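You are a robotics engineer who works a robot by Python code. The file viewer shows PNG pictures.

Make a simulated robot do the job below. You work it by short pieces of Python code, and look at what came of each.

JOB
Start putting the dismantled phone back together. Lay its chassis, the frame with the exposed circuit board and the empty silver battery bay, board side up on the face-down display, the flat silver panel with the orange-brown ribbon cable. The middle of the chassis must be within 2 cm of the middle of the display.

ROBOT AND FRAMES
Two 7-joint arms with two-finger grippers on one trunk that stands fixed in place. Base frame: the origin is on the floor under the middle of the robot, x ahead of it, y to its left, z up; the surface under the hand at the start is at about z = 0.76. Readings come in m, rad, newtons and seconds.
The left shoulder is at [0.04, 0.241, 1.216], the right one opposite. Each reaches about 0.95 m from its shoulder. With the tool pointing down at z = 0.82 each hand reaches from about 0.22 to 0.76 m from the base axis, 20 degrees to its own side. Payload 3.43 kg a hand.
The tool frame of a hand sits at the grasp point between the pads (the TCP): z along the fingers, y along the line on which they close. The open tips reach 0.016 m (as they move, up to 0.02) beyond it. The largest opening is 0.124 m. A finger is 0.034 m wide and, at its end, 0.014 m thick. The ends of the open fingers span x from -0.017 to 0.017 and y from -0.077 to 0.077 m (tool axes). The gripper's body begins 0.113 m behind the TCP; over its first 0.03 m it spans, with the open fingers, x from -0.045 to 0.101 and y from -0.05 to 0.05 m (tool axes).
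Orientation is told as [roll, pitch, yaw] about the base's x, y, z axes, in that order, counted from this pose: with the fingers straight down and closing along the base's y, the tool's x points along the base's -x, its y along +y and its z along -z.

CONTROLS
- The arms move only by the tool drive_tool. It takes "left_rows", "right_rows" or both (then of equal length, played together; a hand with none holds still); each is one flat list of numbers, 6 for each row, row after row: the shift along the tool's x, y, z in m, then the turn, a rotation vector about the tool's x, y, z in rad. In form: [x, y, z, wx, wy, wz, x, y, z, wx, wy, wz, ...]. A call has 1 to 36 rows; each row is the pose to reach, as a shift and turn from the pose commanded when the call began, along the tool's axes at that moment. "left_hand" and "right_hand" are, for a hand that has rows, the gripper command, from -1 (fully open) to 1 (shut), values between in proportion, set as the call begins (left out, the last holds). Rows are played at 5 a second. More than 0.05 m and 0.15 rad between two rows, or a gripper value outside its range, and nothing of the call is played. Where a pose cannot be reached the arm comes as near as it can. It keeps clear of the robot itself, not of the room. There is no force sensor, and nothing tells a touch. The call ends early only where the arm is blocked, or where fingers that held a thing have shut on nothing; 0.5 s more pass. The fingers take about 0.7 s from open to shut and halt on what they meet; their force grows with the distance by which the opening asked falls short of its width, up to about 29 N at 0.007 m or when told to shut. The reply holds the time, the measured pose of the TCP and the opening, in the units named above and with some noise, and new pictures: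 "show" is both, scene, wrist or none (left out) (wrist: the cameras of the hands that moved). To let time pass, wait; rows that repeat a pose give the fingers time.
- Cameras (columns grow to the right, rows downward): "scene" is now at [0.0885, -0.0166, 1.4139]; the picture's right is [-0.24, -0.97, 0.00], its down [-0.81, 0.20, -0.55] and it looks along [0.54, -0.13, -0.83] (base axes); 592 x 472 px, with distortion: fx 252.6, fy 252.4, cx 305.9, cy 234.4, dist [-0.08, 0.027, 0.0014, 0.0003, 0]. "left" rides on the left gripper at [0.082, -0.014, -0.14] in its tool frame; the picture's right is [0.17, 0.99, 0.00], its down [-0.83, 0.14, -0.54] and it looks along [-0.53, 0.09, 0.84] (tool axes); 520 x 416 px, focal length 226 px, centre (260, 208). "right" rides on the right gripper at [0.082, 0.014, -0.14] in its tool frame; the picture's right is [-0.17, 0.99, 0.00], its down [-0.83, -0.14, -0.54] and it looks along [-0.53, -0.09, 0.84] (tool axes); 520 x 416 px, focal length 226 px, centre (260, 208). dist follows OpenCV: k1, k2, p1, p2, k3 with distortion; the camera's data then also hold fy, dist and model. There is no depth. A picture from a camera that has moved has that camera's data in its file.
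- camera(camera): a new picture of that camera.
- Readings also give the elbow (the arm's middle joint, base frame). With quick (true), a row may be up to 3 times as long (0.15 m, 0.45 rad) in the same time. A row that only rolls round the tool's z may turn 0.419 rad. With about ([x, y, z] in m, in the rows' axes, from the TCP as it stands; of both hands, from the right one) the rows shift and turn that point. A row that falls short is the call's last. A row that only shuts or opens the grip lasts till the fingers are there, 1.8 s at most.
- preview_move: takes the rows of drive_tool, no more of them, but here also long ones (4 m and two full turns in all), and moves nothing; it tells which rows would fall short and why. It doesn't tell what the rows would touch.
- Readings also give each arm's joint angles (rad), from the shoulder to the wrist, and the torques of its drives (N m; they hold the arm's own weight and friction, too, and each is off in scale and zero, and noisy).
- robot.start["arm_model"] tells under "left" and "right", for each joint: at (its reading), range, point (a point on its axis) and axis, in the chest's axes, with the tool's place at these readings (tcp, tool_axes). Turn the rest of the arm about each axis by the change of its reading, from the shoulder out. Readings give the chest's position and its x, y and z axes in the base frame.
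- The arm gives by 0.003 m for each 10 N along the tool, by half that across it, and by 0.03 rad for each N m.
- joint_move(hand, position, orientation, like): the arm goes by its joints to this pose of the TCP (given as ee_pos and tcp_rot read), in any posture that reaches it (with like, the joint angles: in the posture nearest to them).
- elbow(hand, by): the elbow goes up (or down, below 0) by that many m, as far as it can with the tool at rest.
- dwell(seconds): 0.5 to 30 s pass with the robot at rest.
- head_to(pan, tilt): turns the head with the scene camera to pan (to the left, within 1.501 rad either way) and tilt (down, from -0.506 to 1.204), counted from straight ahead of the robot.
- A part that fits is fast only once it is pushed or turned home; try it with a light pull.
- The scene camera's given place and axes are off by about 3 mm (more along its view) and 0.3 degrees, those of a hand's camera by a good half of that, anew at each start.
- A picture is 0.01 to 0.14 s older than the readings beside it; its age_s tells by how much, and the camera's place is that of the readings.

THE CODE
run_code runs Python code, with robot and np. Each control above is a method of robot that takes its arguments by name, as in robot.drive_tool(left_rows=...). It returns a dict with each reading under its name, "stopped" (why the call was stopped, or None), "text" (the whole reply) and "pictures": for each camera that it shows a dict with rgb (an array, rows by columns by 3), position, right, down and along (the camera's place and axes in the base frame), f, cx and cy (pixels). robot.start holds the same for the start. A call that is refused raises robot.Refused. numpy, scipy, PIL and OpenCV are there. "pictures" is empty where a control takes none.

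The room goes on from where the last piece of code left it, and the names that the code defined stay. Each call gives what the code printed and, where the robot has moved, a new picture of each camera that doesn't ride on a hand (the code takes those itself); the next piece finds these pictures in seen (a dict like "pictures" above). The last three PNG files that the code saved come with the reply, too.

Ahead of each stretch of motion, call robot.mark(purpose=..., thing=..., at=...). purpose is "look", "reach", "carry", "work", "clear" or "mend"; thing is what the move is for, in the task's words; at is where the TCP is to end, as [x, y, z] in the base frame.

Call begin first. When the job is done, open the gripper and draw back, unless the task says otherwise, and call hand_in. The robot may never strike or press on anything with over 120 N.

Request:
begin()

```text
The code runs in /workdir/runs/start0.
clock: 0.0
left_ee_pos: [0.4861, 0.0658, 0.9651]
left_tcp_rot: [-0.001, -0.002, -0.218]
left_opening: 0.1239
left_joint angles: [1.401, 0.468, -1.377, 1.817, 2.185, -2.129, 1.841]
left_joint torques: [24.29, 1.21, 12.97, 2.47, -0.07, 0.41, 0.12]
left_elbow: [0.3787, 0.3798, 1.1648]
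right_ee_pos: [0.563, -0.3454, 1.0013]
right_tcp_rot: [0.0, 0.001, -0.219]
right_opening: 0.124
right_joint angles: [1.293, 0.897, -1.079, 1.592, 2.264, -2.337, 1.716]
right_joint torques: [21.18, 2.24, 10.79, 0.99, -0.03, -0.08, 0.12]
right_elbow: [0.2863, -0.5128, 1.1581]
chest position: [0.0002, -0.0003, 1.217]
chest axes: [[1.0, 0.0, 0.0], [0.0, 1.0, 0.0], [0.0, 0.0, 1.0]]
head pan, tilt: [-0.237, 0.986]
at 0 s; pictures: scene
```

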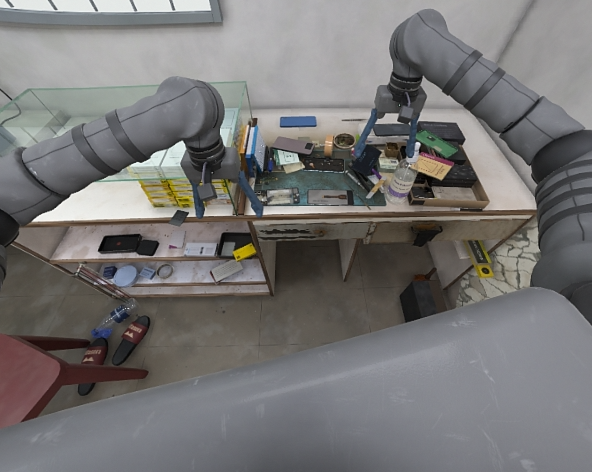

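```python
from PIL import Image
import cv2
print(robot.start.keys())
P={}
for c in ['scene','left','right']:
    r=robot.camera(camera=c)
    P[c]=r['pictures'][c]
    print(c,{k:v for k,v in P[c].items() if k!='rgb'})
def crop(p,box,s,name):
    im=Image.fromarray(np.asarray(p['rgb']).astype(np.uint8)).crop(box)
    im=im.resize((im.width*s,im.height*s),Image.BICUBIC); im.save(name)
crop(P['scene'],(230,110,430,240),6,'s.png')
crop(P['left'],(0,0,520,416),2,'l.png')
crop(P['right'],(0,0,520,416),2,'r.png')
print(robot.start['arm_model'])
```

```text
dict_keys(['stopped', 'text', 'clock', 'left_ee_pos', 'left_tcp_rot', 'left_opening', 'left_joint angles', 'left_joint torques', 'left_elbow', 'right_ee_pos', 'right_tcp_rot', 'right_opening', 'right_joint angles', 'right_joint torques', 'right_elbow', 'chest position', 'chest axes', 'head pan, tilt', 'pictures', 'arm_model'])
scene {'position': array([ 0.0885, -0.0166,  1.4139]), 'right': array([-0.2353, -0.9719,  0.    ]), 'down': array([-0.8102,  0.1962, -0.5523]), 'along': array([ 0.5368, -0.13  , -0.8336]), 'f': 252.6, 'cx': 305.9, 'cy': 234.4, 'fy': 252.4, 'dist': array([-0.08  ,  0.027 ,  0.0014,  0.0003,  0.    ]), 'model': 'radial', 'age_s': 0.022}
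left {'position': array([0.404 , 0.0721, 1.1052]), 'right': array([ 0.0538,  0.9985, -0.0016]), 'down': array([ 0.8411, -0.0445,  0.5392]), 'along': array([ 0.5383, -0.0304, -0.8422]), 'f': 226.4, 'cx': 260.0, 'cy': 208.0, 'age_s': 0.033}
right {'position': array([ 0.4859, -0.3134,  1.1411]), 'right': array([3.785e-01, 9.256e-01, 8.000e-04]), 'down': array([ 0.7791, -0.3191,  0.5396]), 'along': array([ 0.4997, -0.2037, -0.8419]), 'f': 226.4, 'cx': 260.0, 'cy': 208.0, 'age_s': 0.043}
{'left': {'at': [1.4022, 0.46775, -1.37776, 1.81671, 2.18568, -2.12948, 1.84062], 'range': [[-1.15192, 2.96706], [-0.40143, 2.56563], [-2.56563, 2.56563], [0.03491, 2.51327], [-2.86234, 2.86234], [-2.86234, 2.86234], [-3.00197, 3.00197]], 'point': [[0.04, 0.1683, 0.0], [0.04, 0.2412, 0.0], [0.1367, 0.2908, -0.0165], [0.3769, 0.379, -0.0513], [0.4327, 0.2838, -0.0392], [0.487, 0.0668, -0.0058], [0.487, 0.0667, -0.0608]], 'axis': [[0.0, -1.0, 0.0], [0.1679, 0.0, 0.9858], [-0.8799, -0.4508, 0.1499], [-0.0795, -0.1712, -0.982], [-0.24, 0.9594, -0.1478], [-0.7646, 0.407, 0.4997], [-0.0004, 0.0004, 1.0]], 'slides': [False, False, False, False, False, False, False], 'tcp': [0.4871, 0.0667, -0.2508], 'tool_axes': [[-0.9761, 0.2175, -0.0005], [0.2175, 0.9761, -0.0003], [0.0004, -0.0004, -1.0]]}, 'right': {'at': [1.29364, 0.89623, -1.07844, 1.59191, 2.26352, -2.33612, 1.71496], 'range': [[-1.15192, 2.96706], [-0.40143, 2.56563], [-2.56563, 2.56563], [0.03491, 2.51327], [-2.86234, 2.86234], [-2.86234, 2.86234], [-3.00197, 3.00197]], 'point': [[0.04, -0.1684, 0.0], [0.04, -0.2413, 0.0], [0.106, -0.3271, -0.0188], [0.2847, -0.5101, -0.0543], [0.3869, -0.4738, -0.0307], [0.563, -0.3456, 0.0304], [0.5631, -0.3456, -0.0246]], 'axis': [[0.0, -1.0, 0.0], [-0.2736, 0.0, -0.9618], [0.6007, -0.781, -0.1709], [-0.1141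, -0.2952, 0.9486], [0.7785, 0.5667, 0.27], [0.8637, -0.0659, -0.4996], [0.0007, 0.0003, -1.0]], 'slides': [False, False, False, False, False, False, False], 'tcp': [0.5632, -0.3455, -0.2146], 'tool_axes': [[-0.9758, 0.2187, -0.0006], [0.2187, 0.9758, 0.0004], [0.0007, 0.0003, -1.0]]}}
at 0 s; pictures: s.png, l.png, r.png
```

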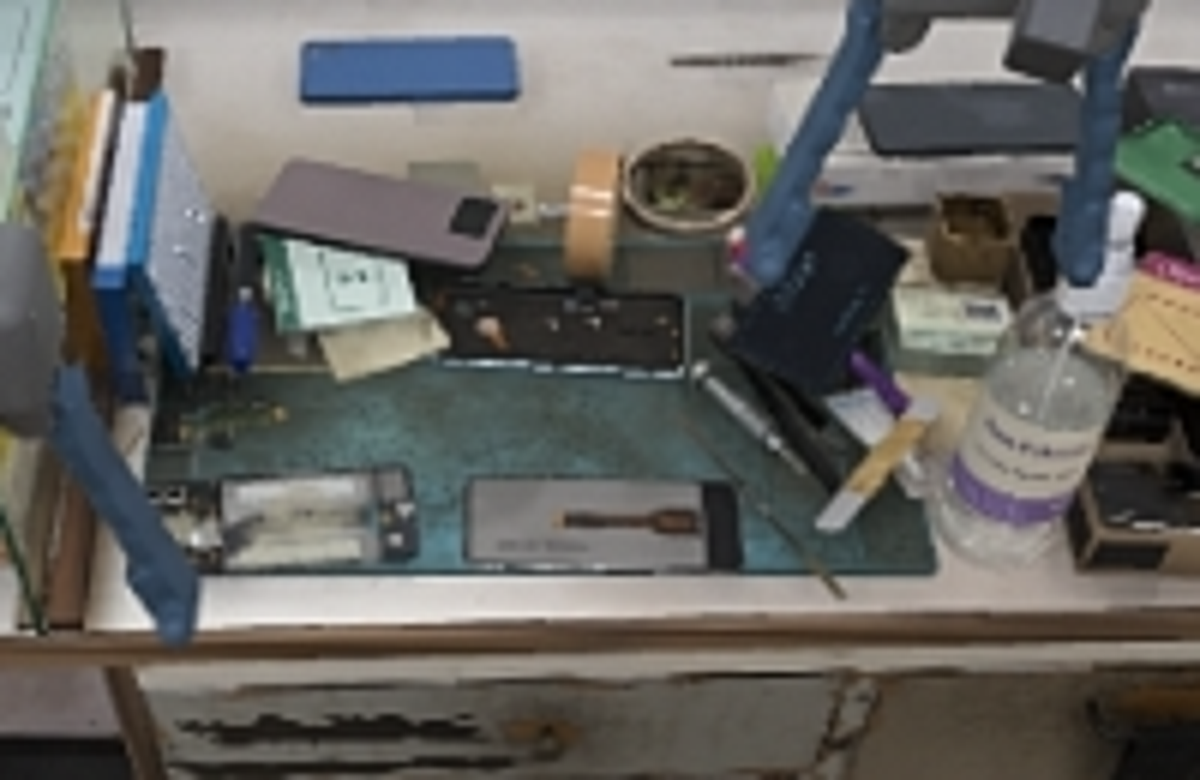

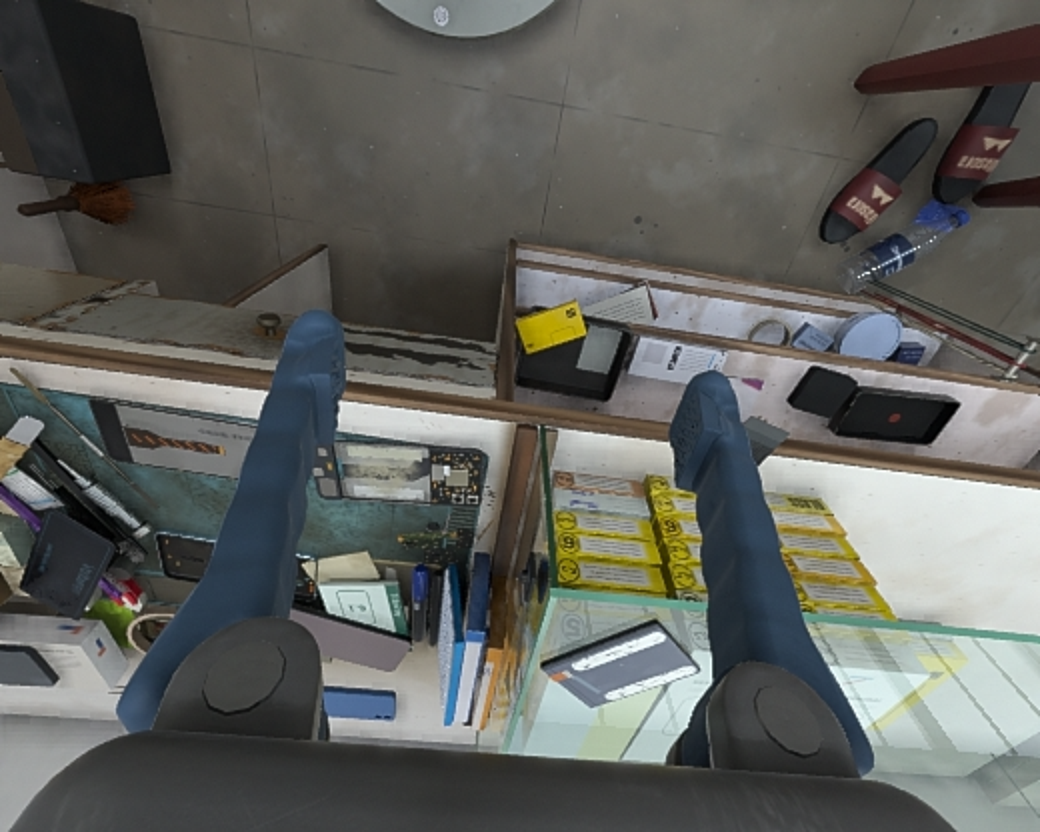

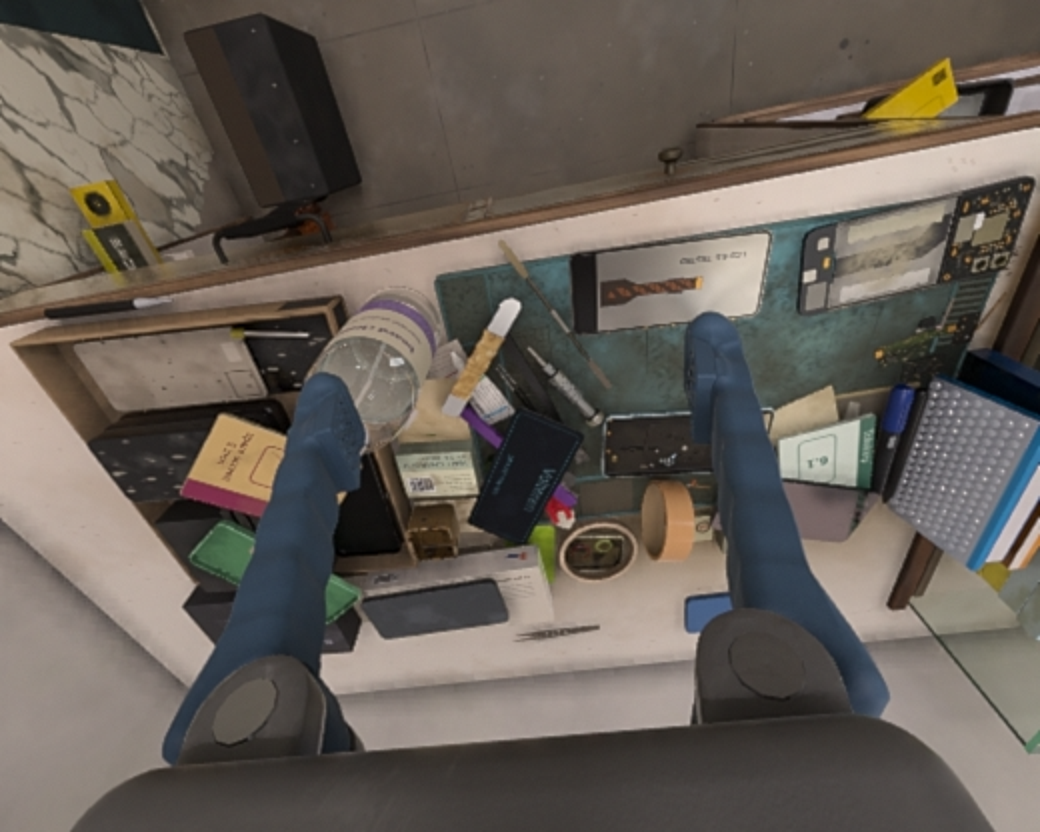

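```python
def avg(c,n=8):
    ps=[robot.camera(camera=c)['pictures'][c] for _ in range(n)]
    p=dict(ps[-1]); p['rgb']=np.mean([np.asarray(q['rgb'],float) for q in ps],0)
    for k in ['position','right','down','along']: p[k]=np.mean([q[k] for q in ps],0)
    return p
for c in P: P[c]=avg(c)
crop(P['scene'],(245,175,365,220),10,'s.png')
crop(P['left'],(140,200,270,280),10,'l.png')
crop(P['right'],(270,70,520,190),6,'r.png')
```

```text
at 0 s; pictures: s.png, l.png, r.png
```

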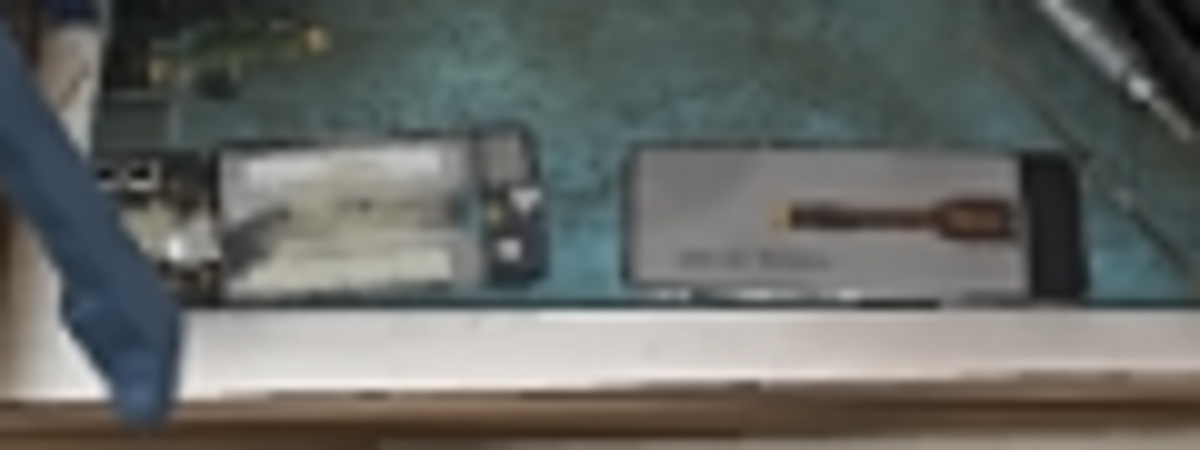

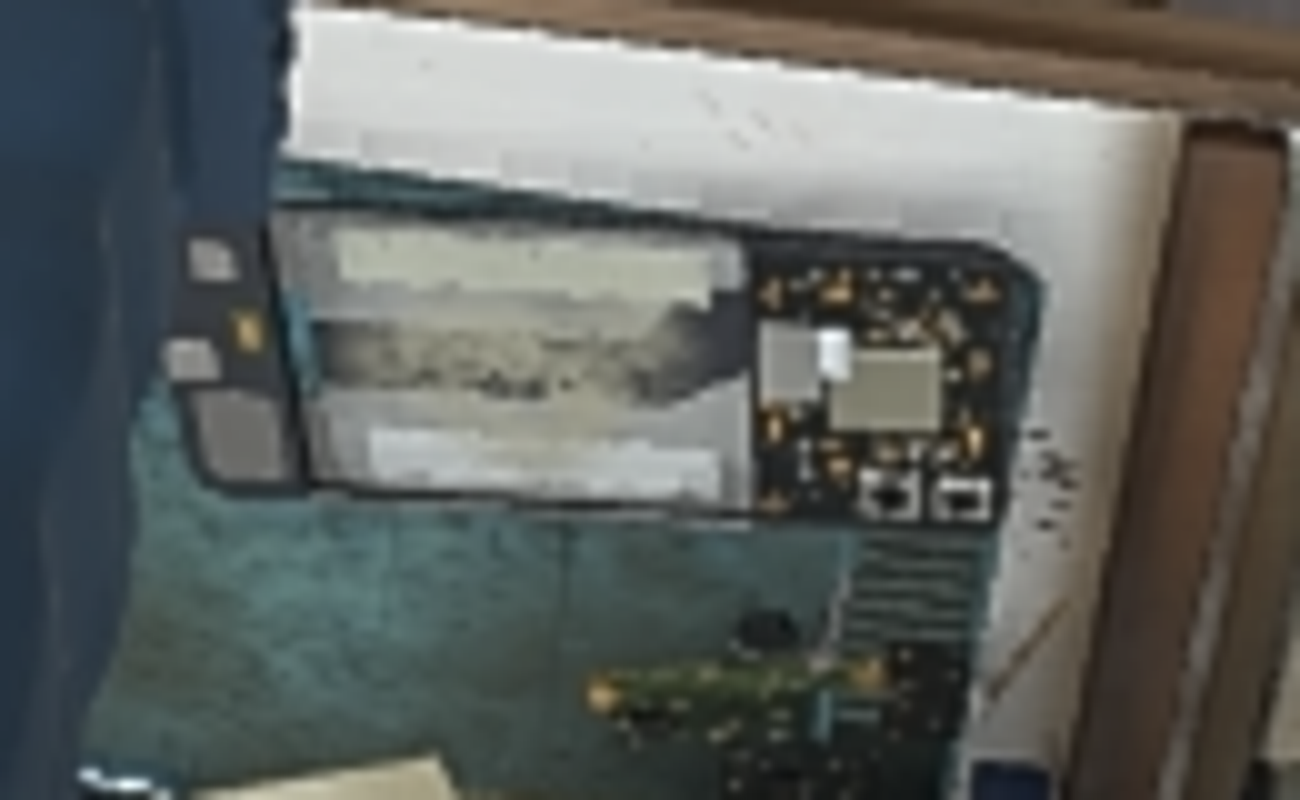

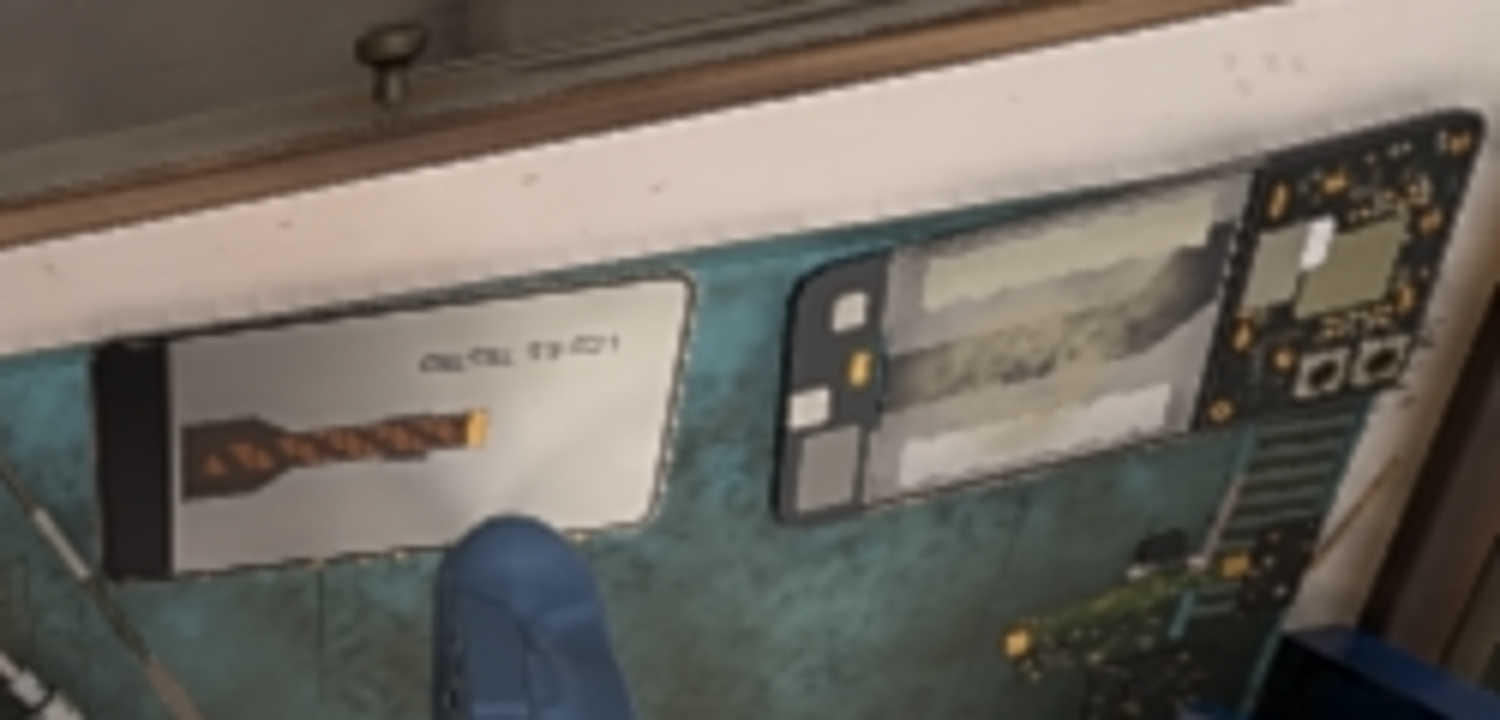

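```python
def ray(p,u,v):
    if 'dist' in p:
        K=np.array([[p['f'],0,p['cx']],[0,p['fy'],p['cy']],[0,0,1]])
        x,y=cv2.undistortPoints(np.array([[[u,v]]],float),K,np.array(p['dist']))[0,0]
    else: x,y=(u-p['cx'])/p['f'],(v-p['cy'])/p['f']
    d=p['right']*x+p['down']*y+p['along']; return np.array(p['position']),d/np.linalg.norm(d)
def tri(rs):
    A=sum(np.eye(3)-np.outer(d,d) for o,d in rs); b=sum((np.eye(3)-np.outer(d,d))@o for o,d in rs)
    X=np.linalg.solve(A,b); return X,[round(float(np.linalg.norm(np.cross(X-o,d))),4) for o,d in rs]
def onz(r,z): o,d=r; return o+d*(z-o[2])/d[2]
def proj(p,X):
    D=X-p['position']; x=D@p['right']/(D@p['along']); y=D@p['down']/(D@p['along'])
    if 'dist' in p:
        k1,k2,p1,p2,k3=p['dist']; r2=x*x+y*y; s=1+k1*r2+k2*r2*r2
        x,y=x*s+2*p1*x*y+p2*(r2+2*x*x),y*s+p1*(r2+2*y*y)+2*p2*x*y
    return p['cx']+p['f']*x,p['cy']+p.get('fy',p['f'])*y
L=lambda u,v: ray(P['left'],140+u/10,200+v/10)
R=lambda u,v: ray(P['right'],270+u/6,70+v/6)
S=lambda u,v: ray(P['scene'],245+u/10,175+v/10)
F={'A':((833,353),(1318,243),(178,247)),'B':((247,332),(860,368),(493,213)),'C':((212,260),(850,311),(510,250)),'D':((602,692),(1018,642),(316,39)),'E':((889,497),(1323,373),(146,175)),'F':((962,500),(1381,361),(115,177)),'H':((872,672),(1236,565),(160,70)),'I':((772,502),(1220,411),None),'J':((428,65),(1015,98),None),'K':((562,385),(1075,357),None)}
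for k,(l,r,s) in F.items():
    print(k,tri([L(*l),R(*r)]), tri([L(*l),R(*r),S(*s)]) if s else '')
print('G',tri([R(477,428),S(781,215),ray(P['left'],111,224.7)]))
def ortho(p,z,x0,x1,y0,y1,res=0.0005):
    xs=np.arange(x1,x0,-res); ys=np.arange(y1,y0,-res)
    X=np.stack(np.broadcast_arrays(xs[:,None],ys[None,:],z),-1)
    u,v=proj(p,X)
    im=cv2.remap(np.asarray(p['rgb']).astype(np.uint8),(u-.5).astype(np.float32),(v-.5).astype(np.float32),cv2.INTER_CUBIC)
    for x in np.arange(np.ceil(x0/.05)*.05,x1,.05):
        r=int(round((x1-x)/res)); cv2.line(im,(0,r),(12,r),(255,0,0),1); cv2.putText(im,'%.2f'%x,(14,r+4),0,.4,(255,0,0))
    for y in np.arange(np.ceil(y0/.05)*.05,y1,.05):
        c=int(round((y1-y)/res)); cv2.line(im,(c,0),(c,12),(255,0,0),1); cv2.putText(im,'%.2f'%y,(c-15,24),0,.4,(255,0,0))
    return im
for c in P: Image.fromarray(ortho(P[c],0.767,0.45,0.85,-0.4,0.2)).save('o_%s.png'%c)
```

```text
A (array([ 0.67482177, -0.01280015,  0.77148301]), [0.0002, 0.0002]) (array([ 0.67529267, -0.0110086 ,  0.77003606]), [0.0021, 0.0006, 0.0026])
B (array([ 0.66334655, -0.12199634,  0.77227978]), [0.0002, 0.0002]) (array([ 0.6638822 , -0.11944075,  0.77081948]), [0.003, 0.0017, 0.0042])
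C (array([ 0.64680541, -0.1238374 ,  0.77204489]), [0.0001, 0.0001]) (array([ 0.64716925, -0.12139485,  0.77035887]), [0.003, 0.0015, 0.0041])
D (array([ 0.77077946, -0.07740068,  0.76531118]), [0.0001, 0.0001]) (array([ 0.77141943, -0.07516027,  0.76309108]), [0.003, 0.0013, 0.004])
E (array([ 0.71221205, -0.00699566,  0.77105797]), [0.0003, 0.0003]) (array([ 0.71274207, -0.00500061,  0.76911267]), [0.0025, 0.0007, 0.003])
F (array([0.71469213, 0.00728669, 0.77037455]), [0.0001, 0.0001]) (array([0.71455174, 0.00778587, 0.76923537]), [0.0011, 0.0007, 0.0017])
H (array([ 0.76834702, -0.01853715,  0.76488704]), [0.0, 0.0]) (array([ 0.76899872, -0.01662942,  0.76296997]), [0.0024, 0.0009, 0.0031])
I (array([ 0.71356732, -0.03076189,  0.76993308]), [0.0001, 0.0001]) 
J (array([ 0.61336354, -0.07855731,  0.76156386]), [0.0002, 0.0002]) 
K (array([ 0.68326339, -0.06707072,  0.76838032]), [0.0004, 0.0004]) 
G (array([ 0.64218226, -0.21564349,  0.76770248]), [0.0022, 0.0044, 0.0027])
at 0 s; pictures: o_scene.png, o_left.png, o_right.png
```

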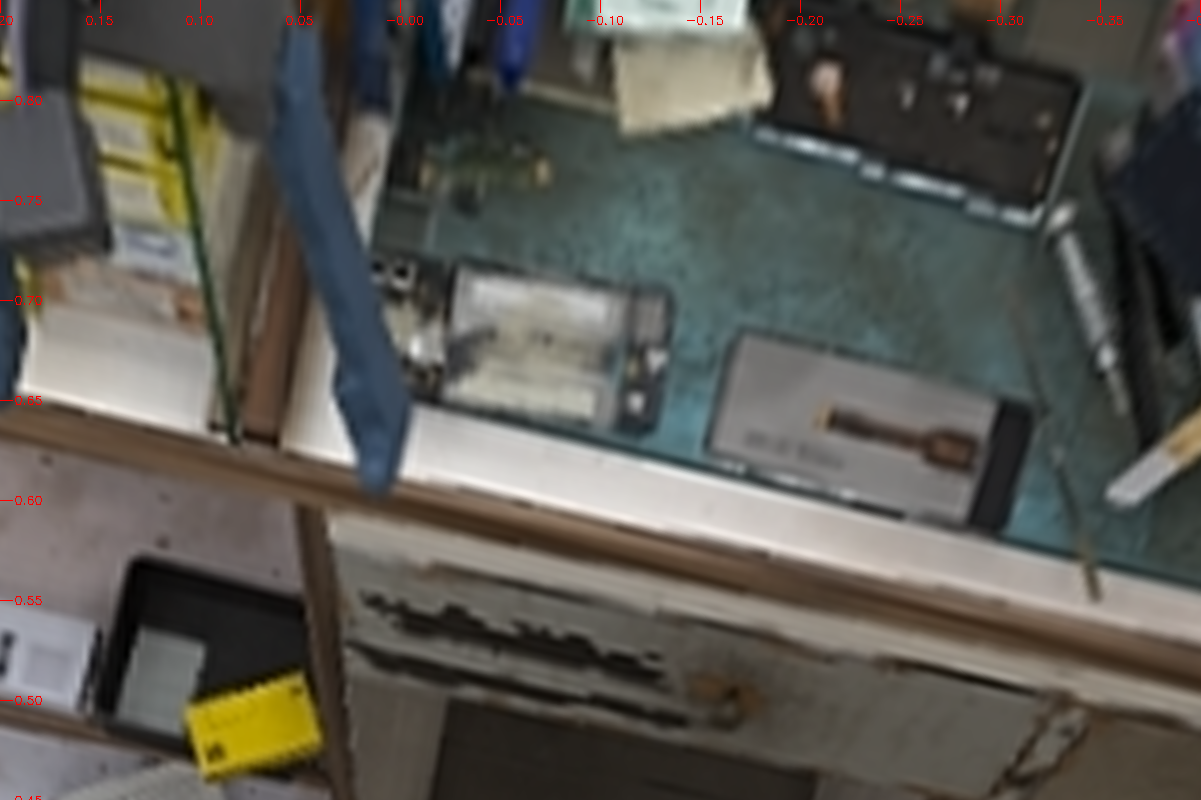

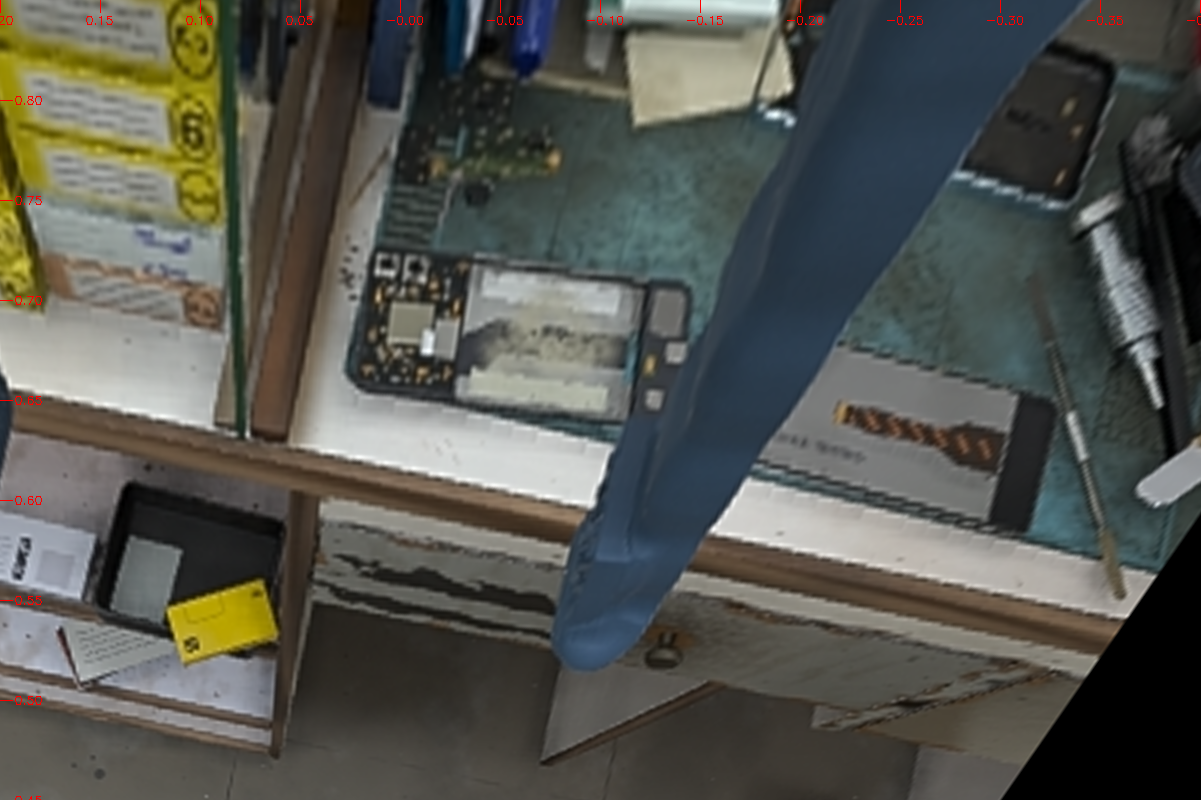

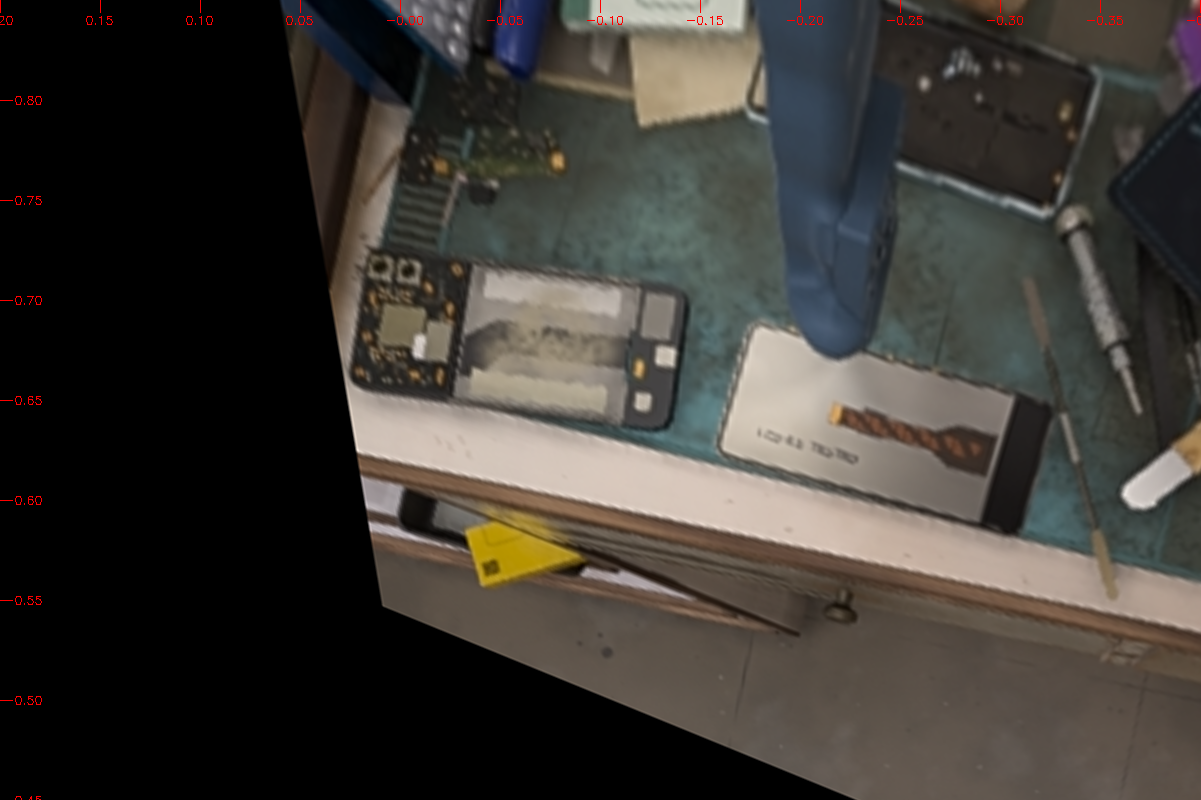

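```python
from scipy.spatial.transform import Rotation as Rot
Image.fromarray(np.vstack([ortho(P[c],0.770,0.62,0.74,-0.17,0.05,0.0002) for c in ['left','right']])).save('a.png')
Image.fromarray(np.vstack([ortho(P[c],0.7665,0.57,0.70,-0.35,-0.13,0.0002) for c in ['left','right']])).save('b.png')
b=onz(ray(P['scene'],395.8,196.7),0.76); print('bottle base',b)
o,d=ray(P['scene'],417.5,143.3); t=((b-o)[:2]@d[:2])/(d[:2]@d[:2]); print('bottle top',o+t*d)
print('glass top corner',tri([ray(P['left'],551/2,592/2),(onz(ray(P['left'],541/2,428/2),0.762),np.array([0,0,1.]))]))
R0=np.diag([-1.,1,-1])
def Rm(rpy): return Rot.from_euler('xyz',rpy).as_matrix()@R0
def rows_for(p0,r0,poses):
    A=Rm(r0); out=[]
    for p,r in poses:
        out+=list(A.T@(np.array(p)-p0))+list(Rot.from_matrix(A.T@Rm(r)).as_rotvec())
    return [float(x) for x in out]
cp=np.array(robot.start['right_ee_pos']); cr=np.array(robot.start['right_tcp_rot'])
def ease(s): return s*s*(3-2*s)
def bez(pts,s):
    pts=[np.array(p,float) for p in pts]
    while len(pts)>1: pts=[a*(1-s)+b*s for a,b in zip(pts[:-1],pts[1:])]
    return pts[0]
pre=np.array([0.679,-0.059,0.84]); prr=np.array([0,0,np.pi/2-0.115])
n=17
poses=[(bez([cp,[0.62,-0.2,1.0],[0.679,-0.059,0.94],pre],ease(i/n)),cr+(prr-cr)*ease(i/n)) for i in range(1,n+1)]
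more=[([0.679,-0.059,0.785],prr),([0.679,-0.059,0.83],prr),([0.636,-0.242,0.83],[0,0,np.pi/2-.265]),([0.636,-0.242,0.787],[0,0,np.pi/2-.265])]
print(robot.preview_move(right_rows=rows_for(cp,cr,poses+more))['text'])
```

```text
bottle base [ 0.58956402 -0.46096811  0.76      ]
bottle top [ 0.59121054 -0.45909754  0.98114593]
glass top corner (array([0.63740595, 0.07792799, 0.9352332 ]), [0.0003, 0.0003])
every row is in reach
at 0 s; pictures: scene, a.png, b.png
```

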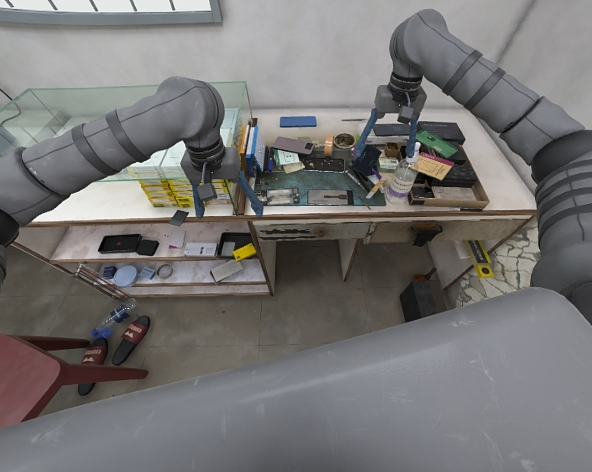

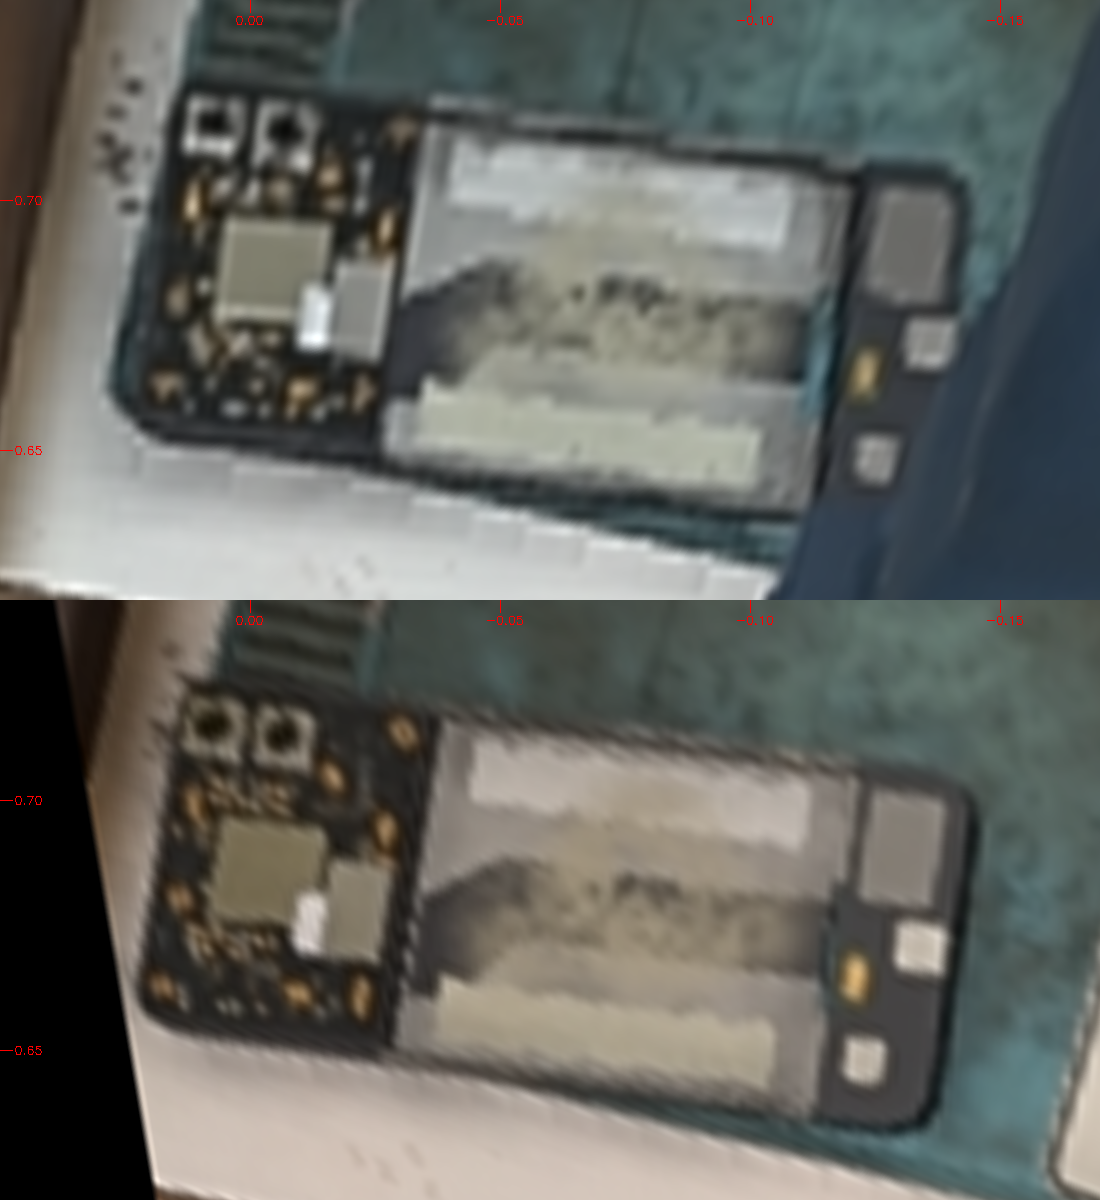

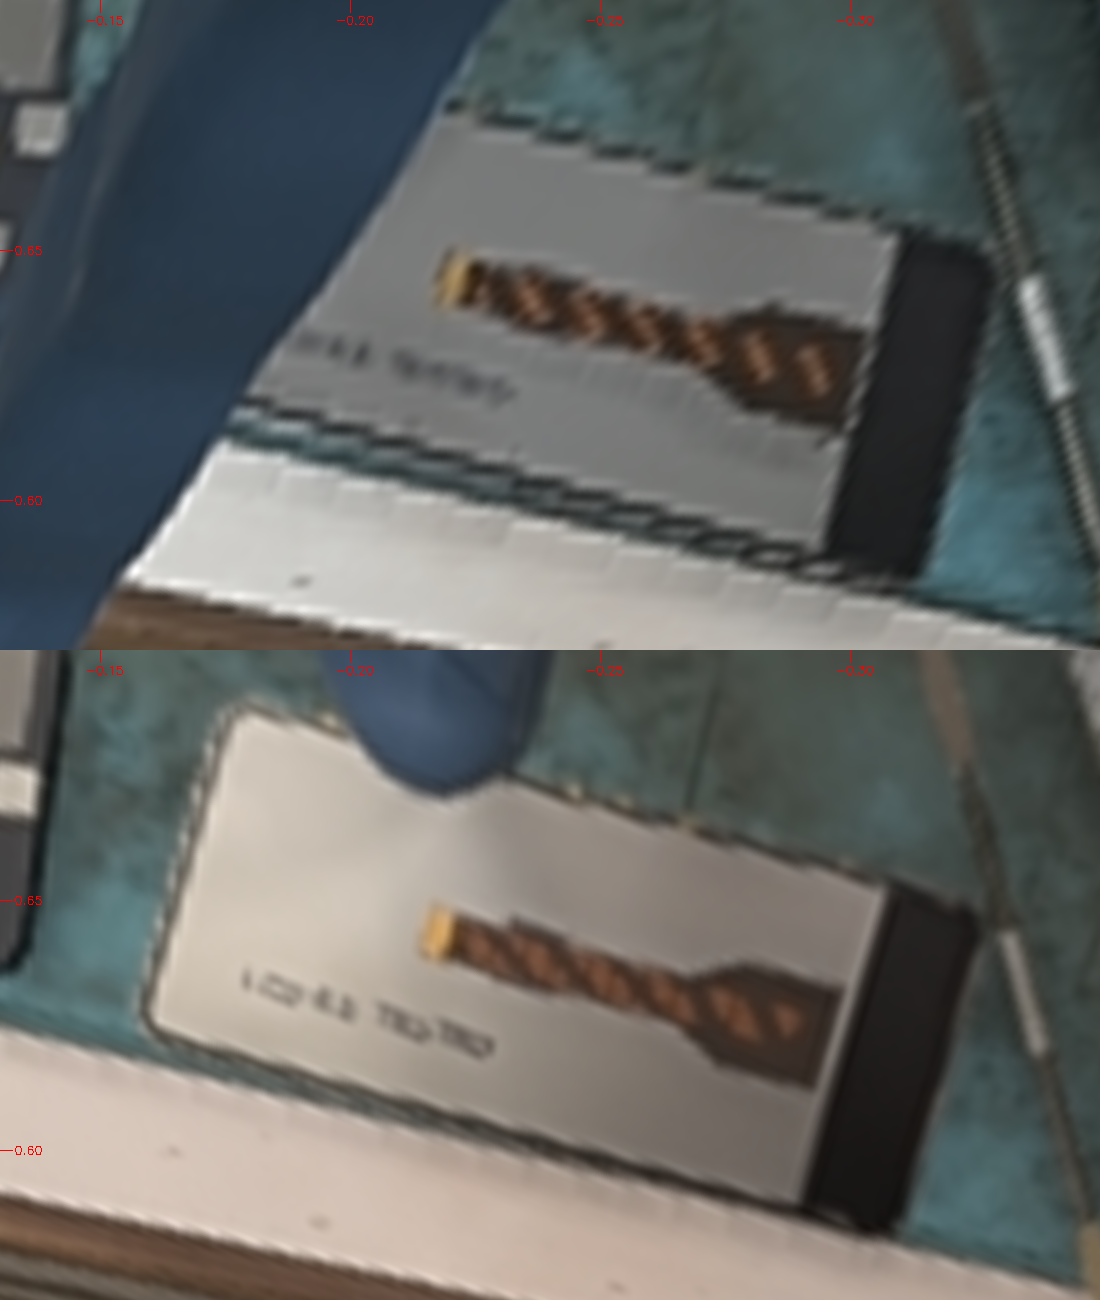

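```python
def go(poses,hand=None,show='wrist'):
    global cp,cr
    kw=dict(right_rows=rows_for(cp,cr,poses),show=show)
    if hand is not None: kw['right_hand']=hand
    r=robot.drive_tool(**kw)
    cp,cr=np.array(poses[-1][0],float),np.array(poses[-1][1],float)
    print(r['stopped'],{k:r[k] for k in r if k.startswith('right') or k=='clock'})
    return r
pre=np.array([0.679,-0.060,0.825]); prr=np.array([0,0,np.pi/2-0.12])
n=18
poses=[(bez([cp,[0.62,-0.2,1.0],[0.679,-0.060,0.93],pre],ease(i/n)),cr+(prr-cr)*ease(i/n)) for i in range(1,n+1)]
robot.mark(purpose='reach',thing='phone chassis',at=[0.679,-0.060,0.784])
r=go(poses,hand=-0.45)
Q=avg('right'); crop(Q,(0,0,520,416),3,'r.png')
QL=avg('left'); crop(QL,(100,170,300,330),6,'l.png')
```

```text
None {'clock': 4.1, 'right_ee_pos': [0.6801, -0.0591, 0.8243], 'right_tcp_rot': [0.001, 0.002, 1.446], 'right_opening': 0.09, 'right_joint angles': [1.154, -0.021, -0.925, 0.66, 1.443, -1.943, -0.286], 'right_joint torques': [27.93, -3.67, 5.56, 4.93, -0.12, -0.11, 0.06], 'right_elbow': [0.3822, -0.2098, 1.0817], "right joints allow a turn about the tool's z of": [3.316, -2.618]}
at 4 s; pictures: scene, r.png, l.png
```

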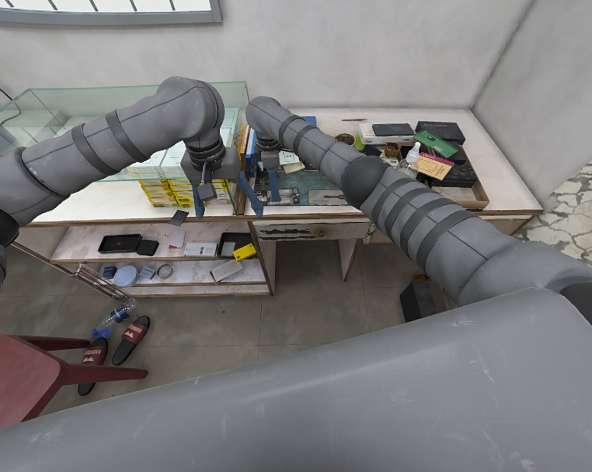

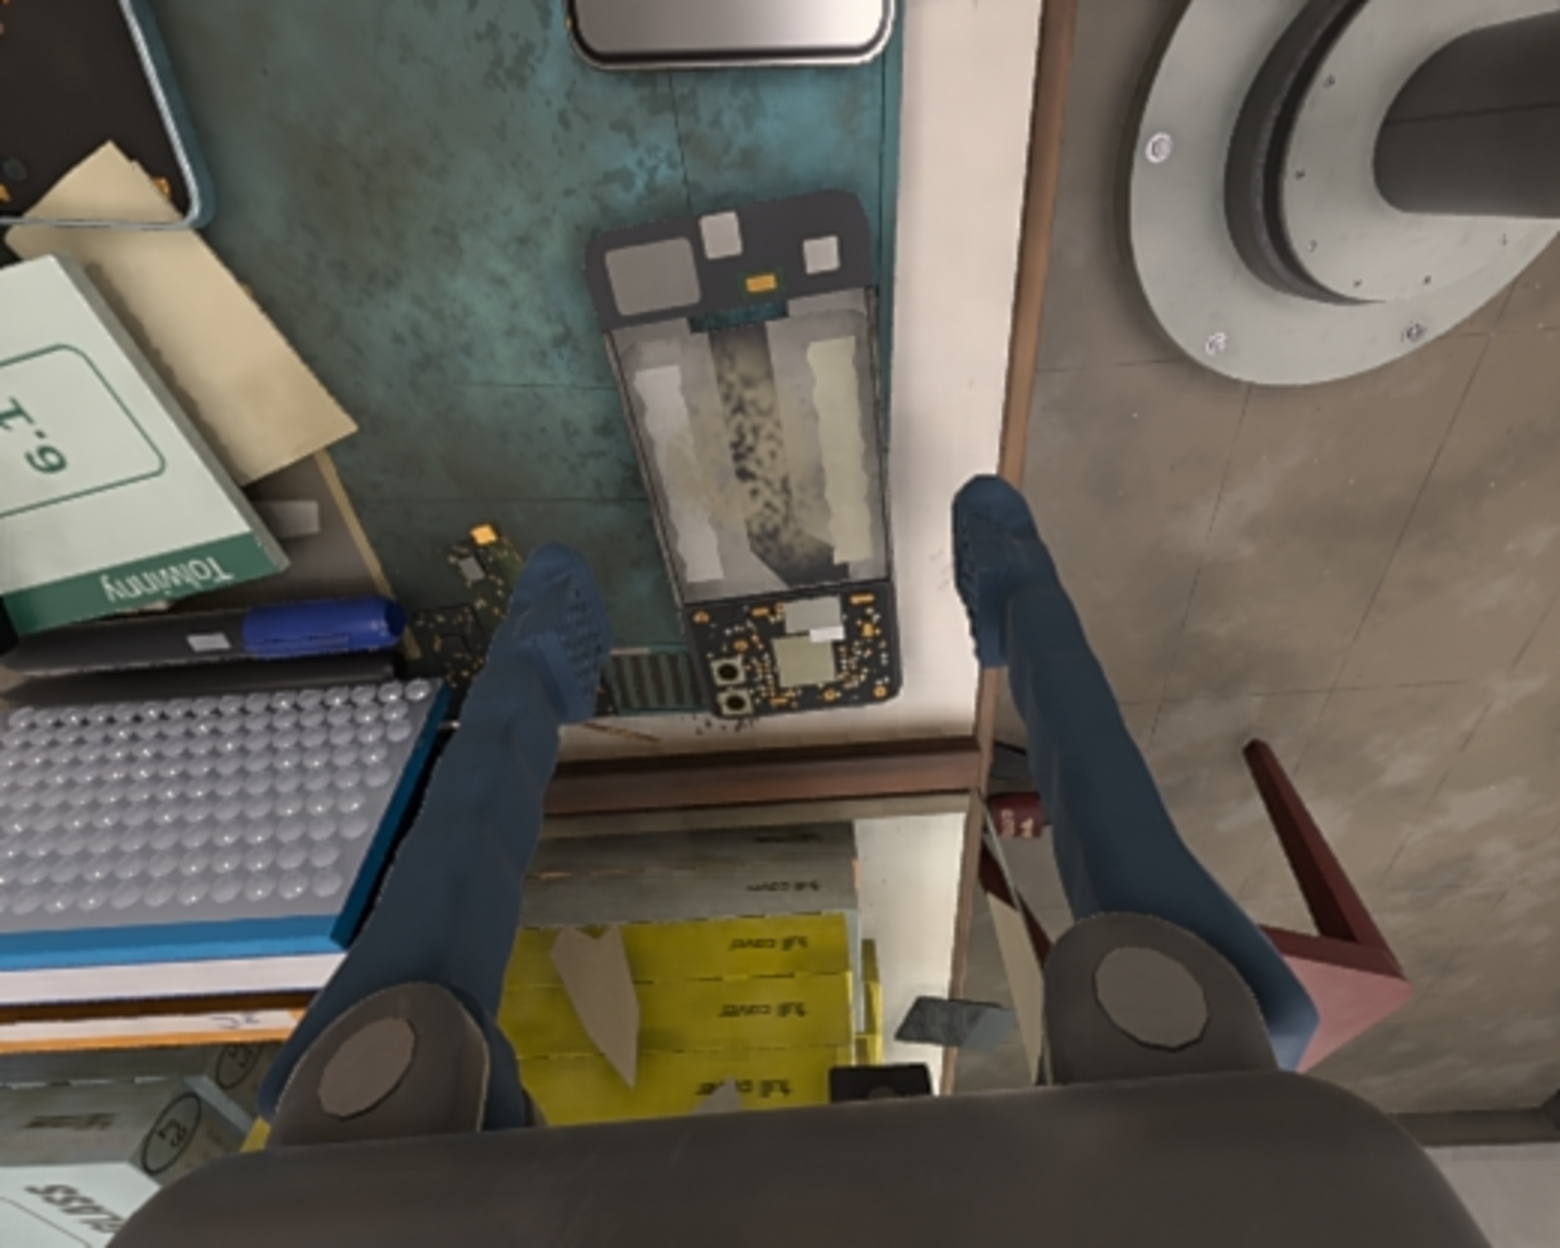

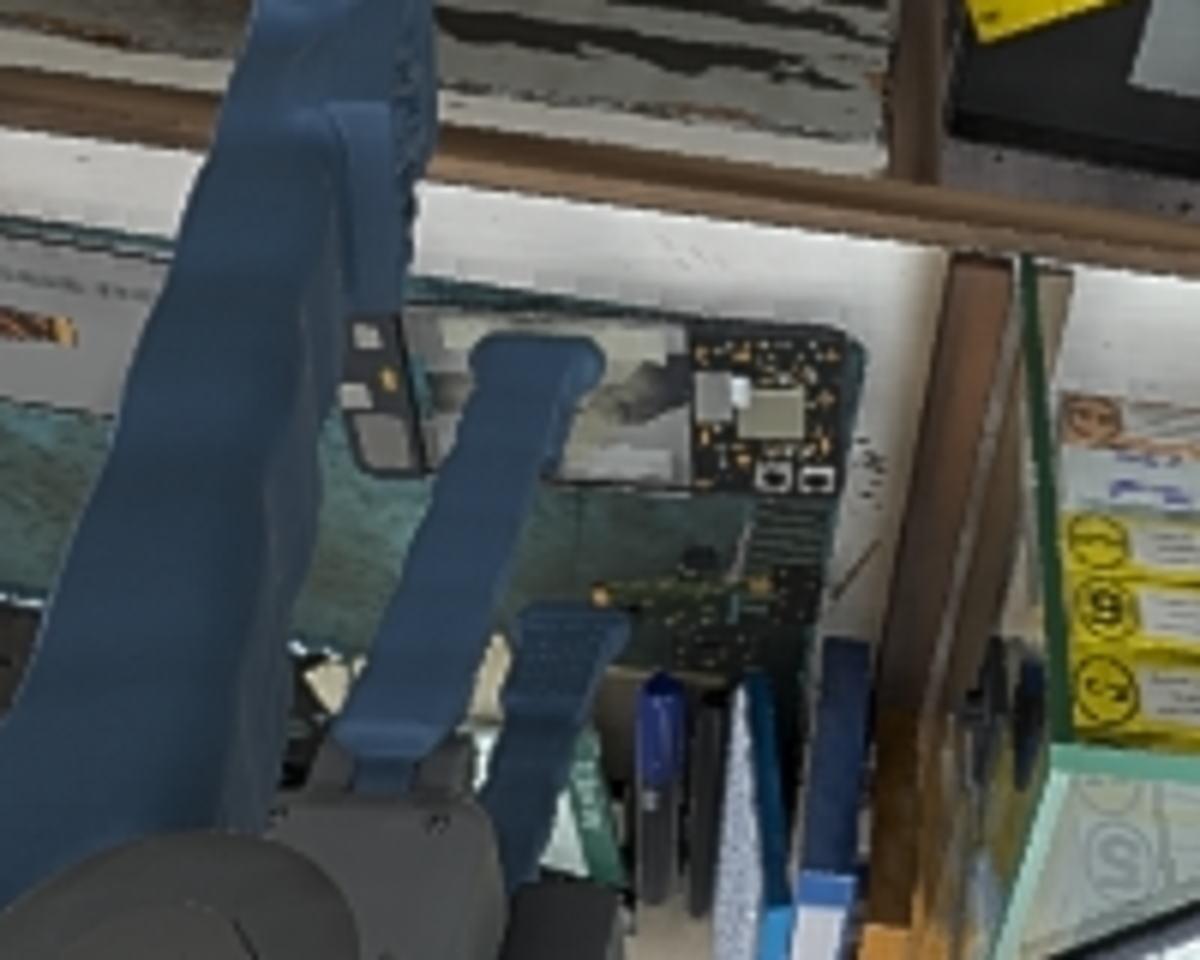

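```python
Qr=lambda u,v: ray(Q,u/3,v/3)
G={'A':(827,634),'B':(761,283),'C':(821,254),'D':(484,534),'E':(727,670),'F':(735,702),'I':(701,617)}
for k,q in G.items():
    l,rr,s=F[k]; print(k,'RQ',tri([R(*rr),Qr(*q)]),'LQ',tri([L(*l),Qr(*q)]))
print('paper', tri([(P['right']['position'],(lambda d:d/np.linalg.norm(d))(np.array([0.85-128*.0005,0.2-640*.0005,0.767])-P['right']['position'])),Qr(357,429)]))
im=ortho(Q,0.770,0.60,0.76,-0.19,0.05,0.0002); Image.fromarray(im).save('a.png')
# finger model overlay
tp=np.array(r['right_ee_pos']); TR=Rm(r['right_tcp_rot'])
def overlay(p,box,s,name,op):
    im=Image.fromarray(np.asarray(p['rgb']).astype(np.uint8)).crop(box); im=np.array(im.resize((im.width*s,im.height*s),Image.BICUBIC))
    im=(255*(im/255.)**0.7).astype(np.uint8)
    for sg in (1,-1):
        for z,col in ((0.016,(255,255,0)),(0.020,(255,0,0))):
            pts=np.array([[x,sg*y,z] for x,y in ((-.017,op/2),(.017,op/2),(.017,op/2+.014),(-.017,op/2+.014))])@TR.T+tp
            u,v=proj(p,pts); cv2.polylines(im,[np.stack([(u-box[0])*s,(v-box[1])*s],1).round().astype(np.int32)],True,col,1)
    Image.fromarray(im).save(name)
overlay(Q,(150,140,370,260),7,'r.png',0.09)
overlay(QL,(160,210,230,300),12,'l.png',0.09)
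```

```text
A RQ (array([ 0.67920473, -0.0051189 ,  0.76249304]), [0.0004, 0.0004]) LQ (array([ 0.67683021, -0.0120375 ,  0.77151473]), [0.0017, 0.0017])
B RQ (array([ 0.66707153, -0.11926629,  0.76552932]), [0.001, 0.001]) LQ (array([ 0.6662247 , -0.12176758,  0.77062048]), [0.0018, 0.0018])
C RQ (array([ 0.65017417, -0.12133565,  0.76593298]), [0.0009, 0.0009]) LQ (array([ 0.64963156, -0.12376987,  0.76978992]), [0.0019, 0.0019])
D RQ (array([ 0.77865433, -0.07267992,  0.75708301]), [0.0016, 0.0016]) LQ (array([ 0.77352167, -0.0770226 ,  0.76527211]), [0.0019, 0.0019])
E RQ (array([0.7203438 , 0.00404253, 0.75727116]), [0.0001, 0.0001]) LQ (array([ 0.71496472, -0.00654656,  0.77054107]), [0.0016, 0.0016])
F RQ (array([0.72227195, 0.01850295, 0.75802523]), [0.0005, 0.0005]) LQ (array([0.71672319, 0.00794169, 0.77059722]), [0.0018, 0.0018])
I RQ (array([ 0.7218502 , -0.02069607,  0.75632259]), [0.0002, 0.0002]) LQ (array([ 0.7160387 , -0.03008618,  0.76991249]), [0.002, 0.002])
paper (array([ 0.79549806, -0.11578696,  0.7590271 ]), [0.0025, 0.0025])
at 4 s; pictures: a.png, r.png, l.png
```

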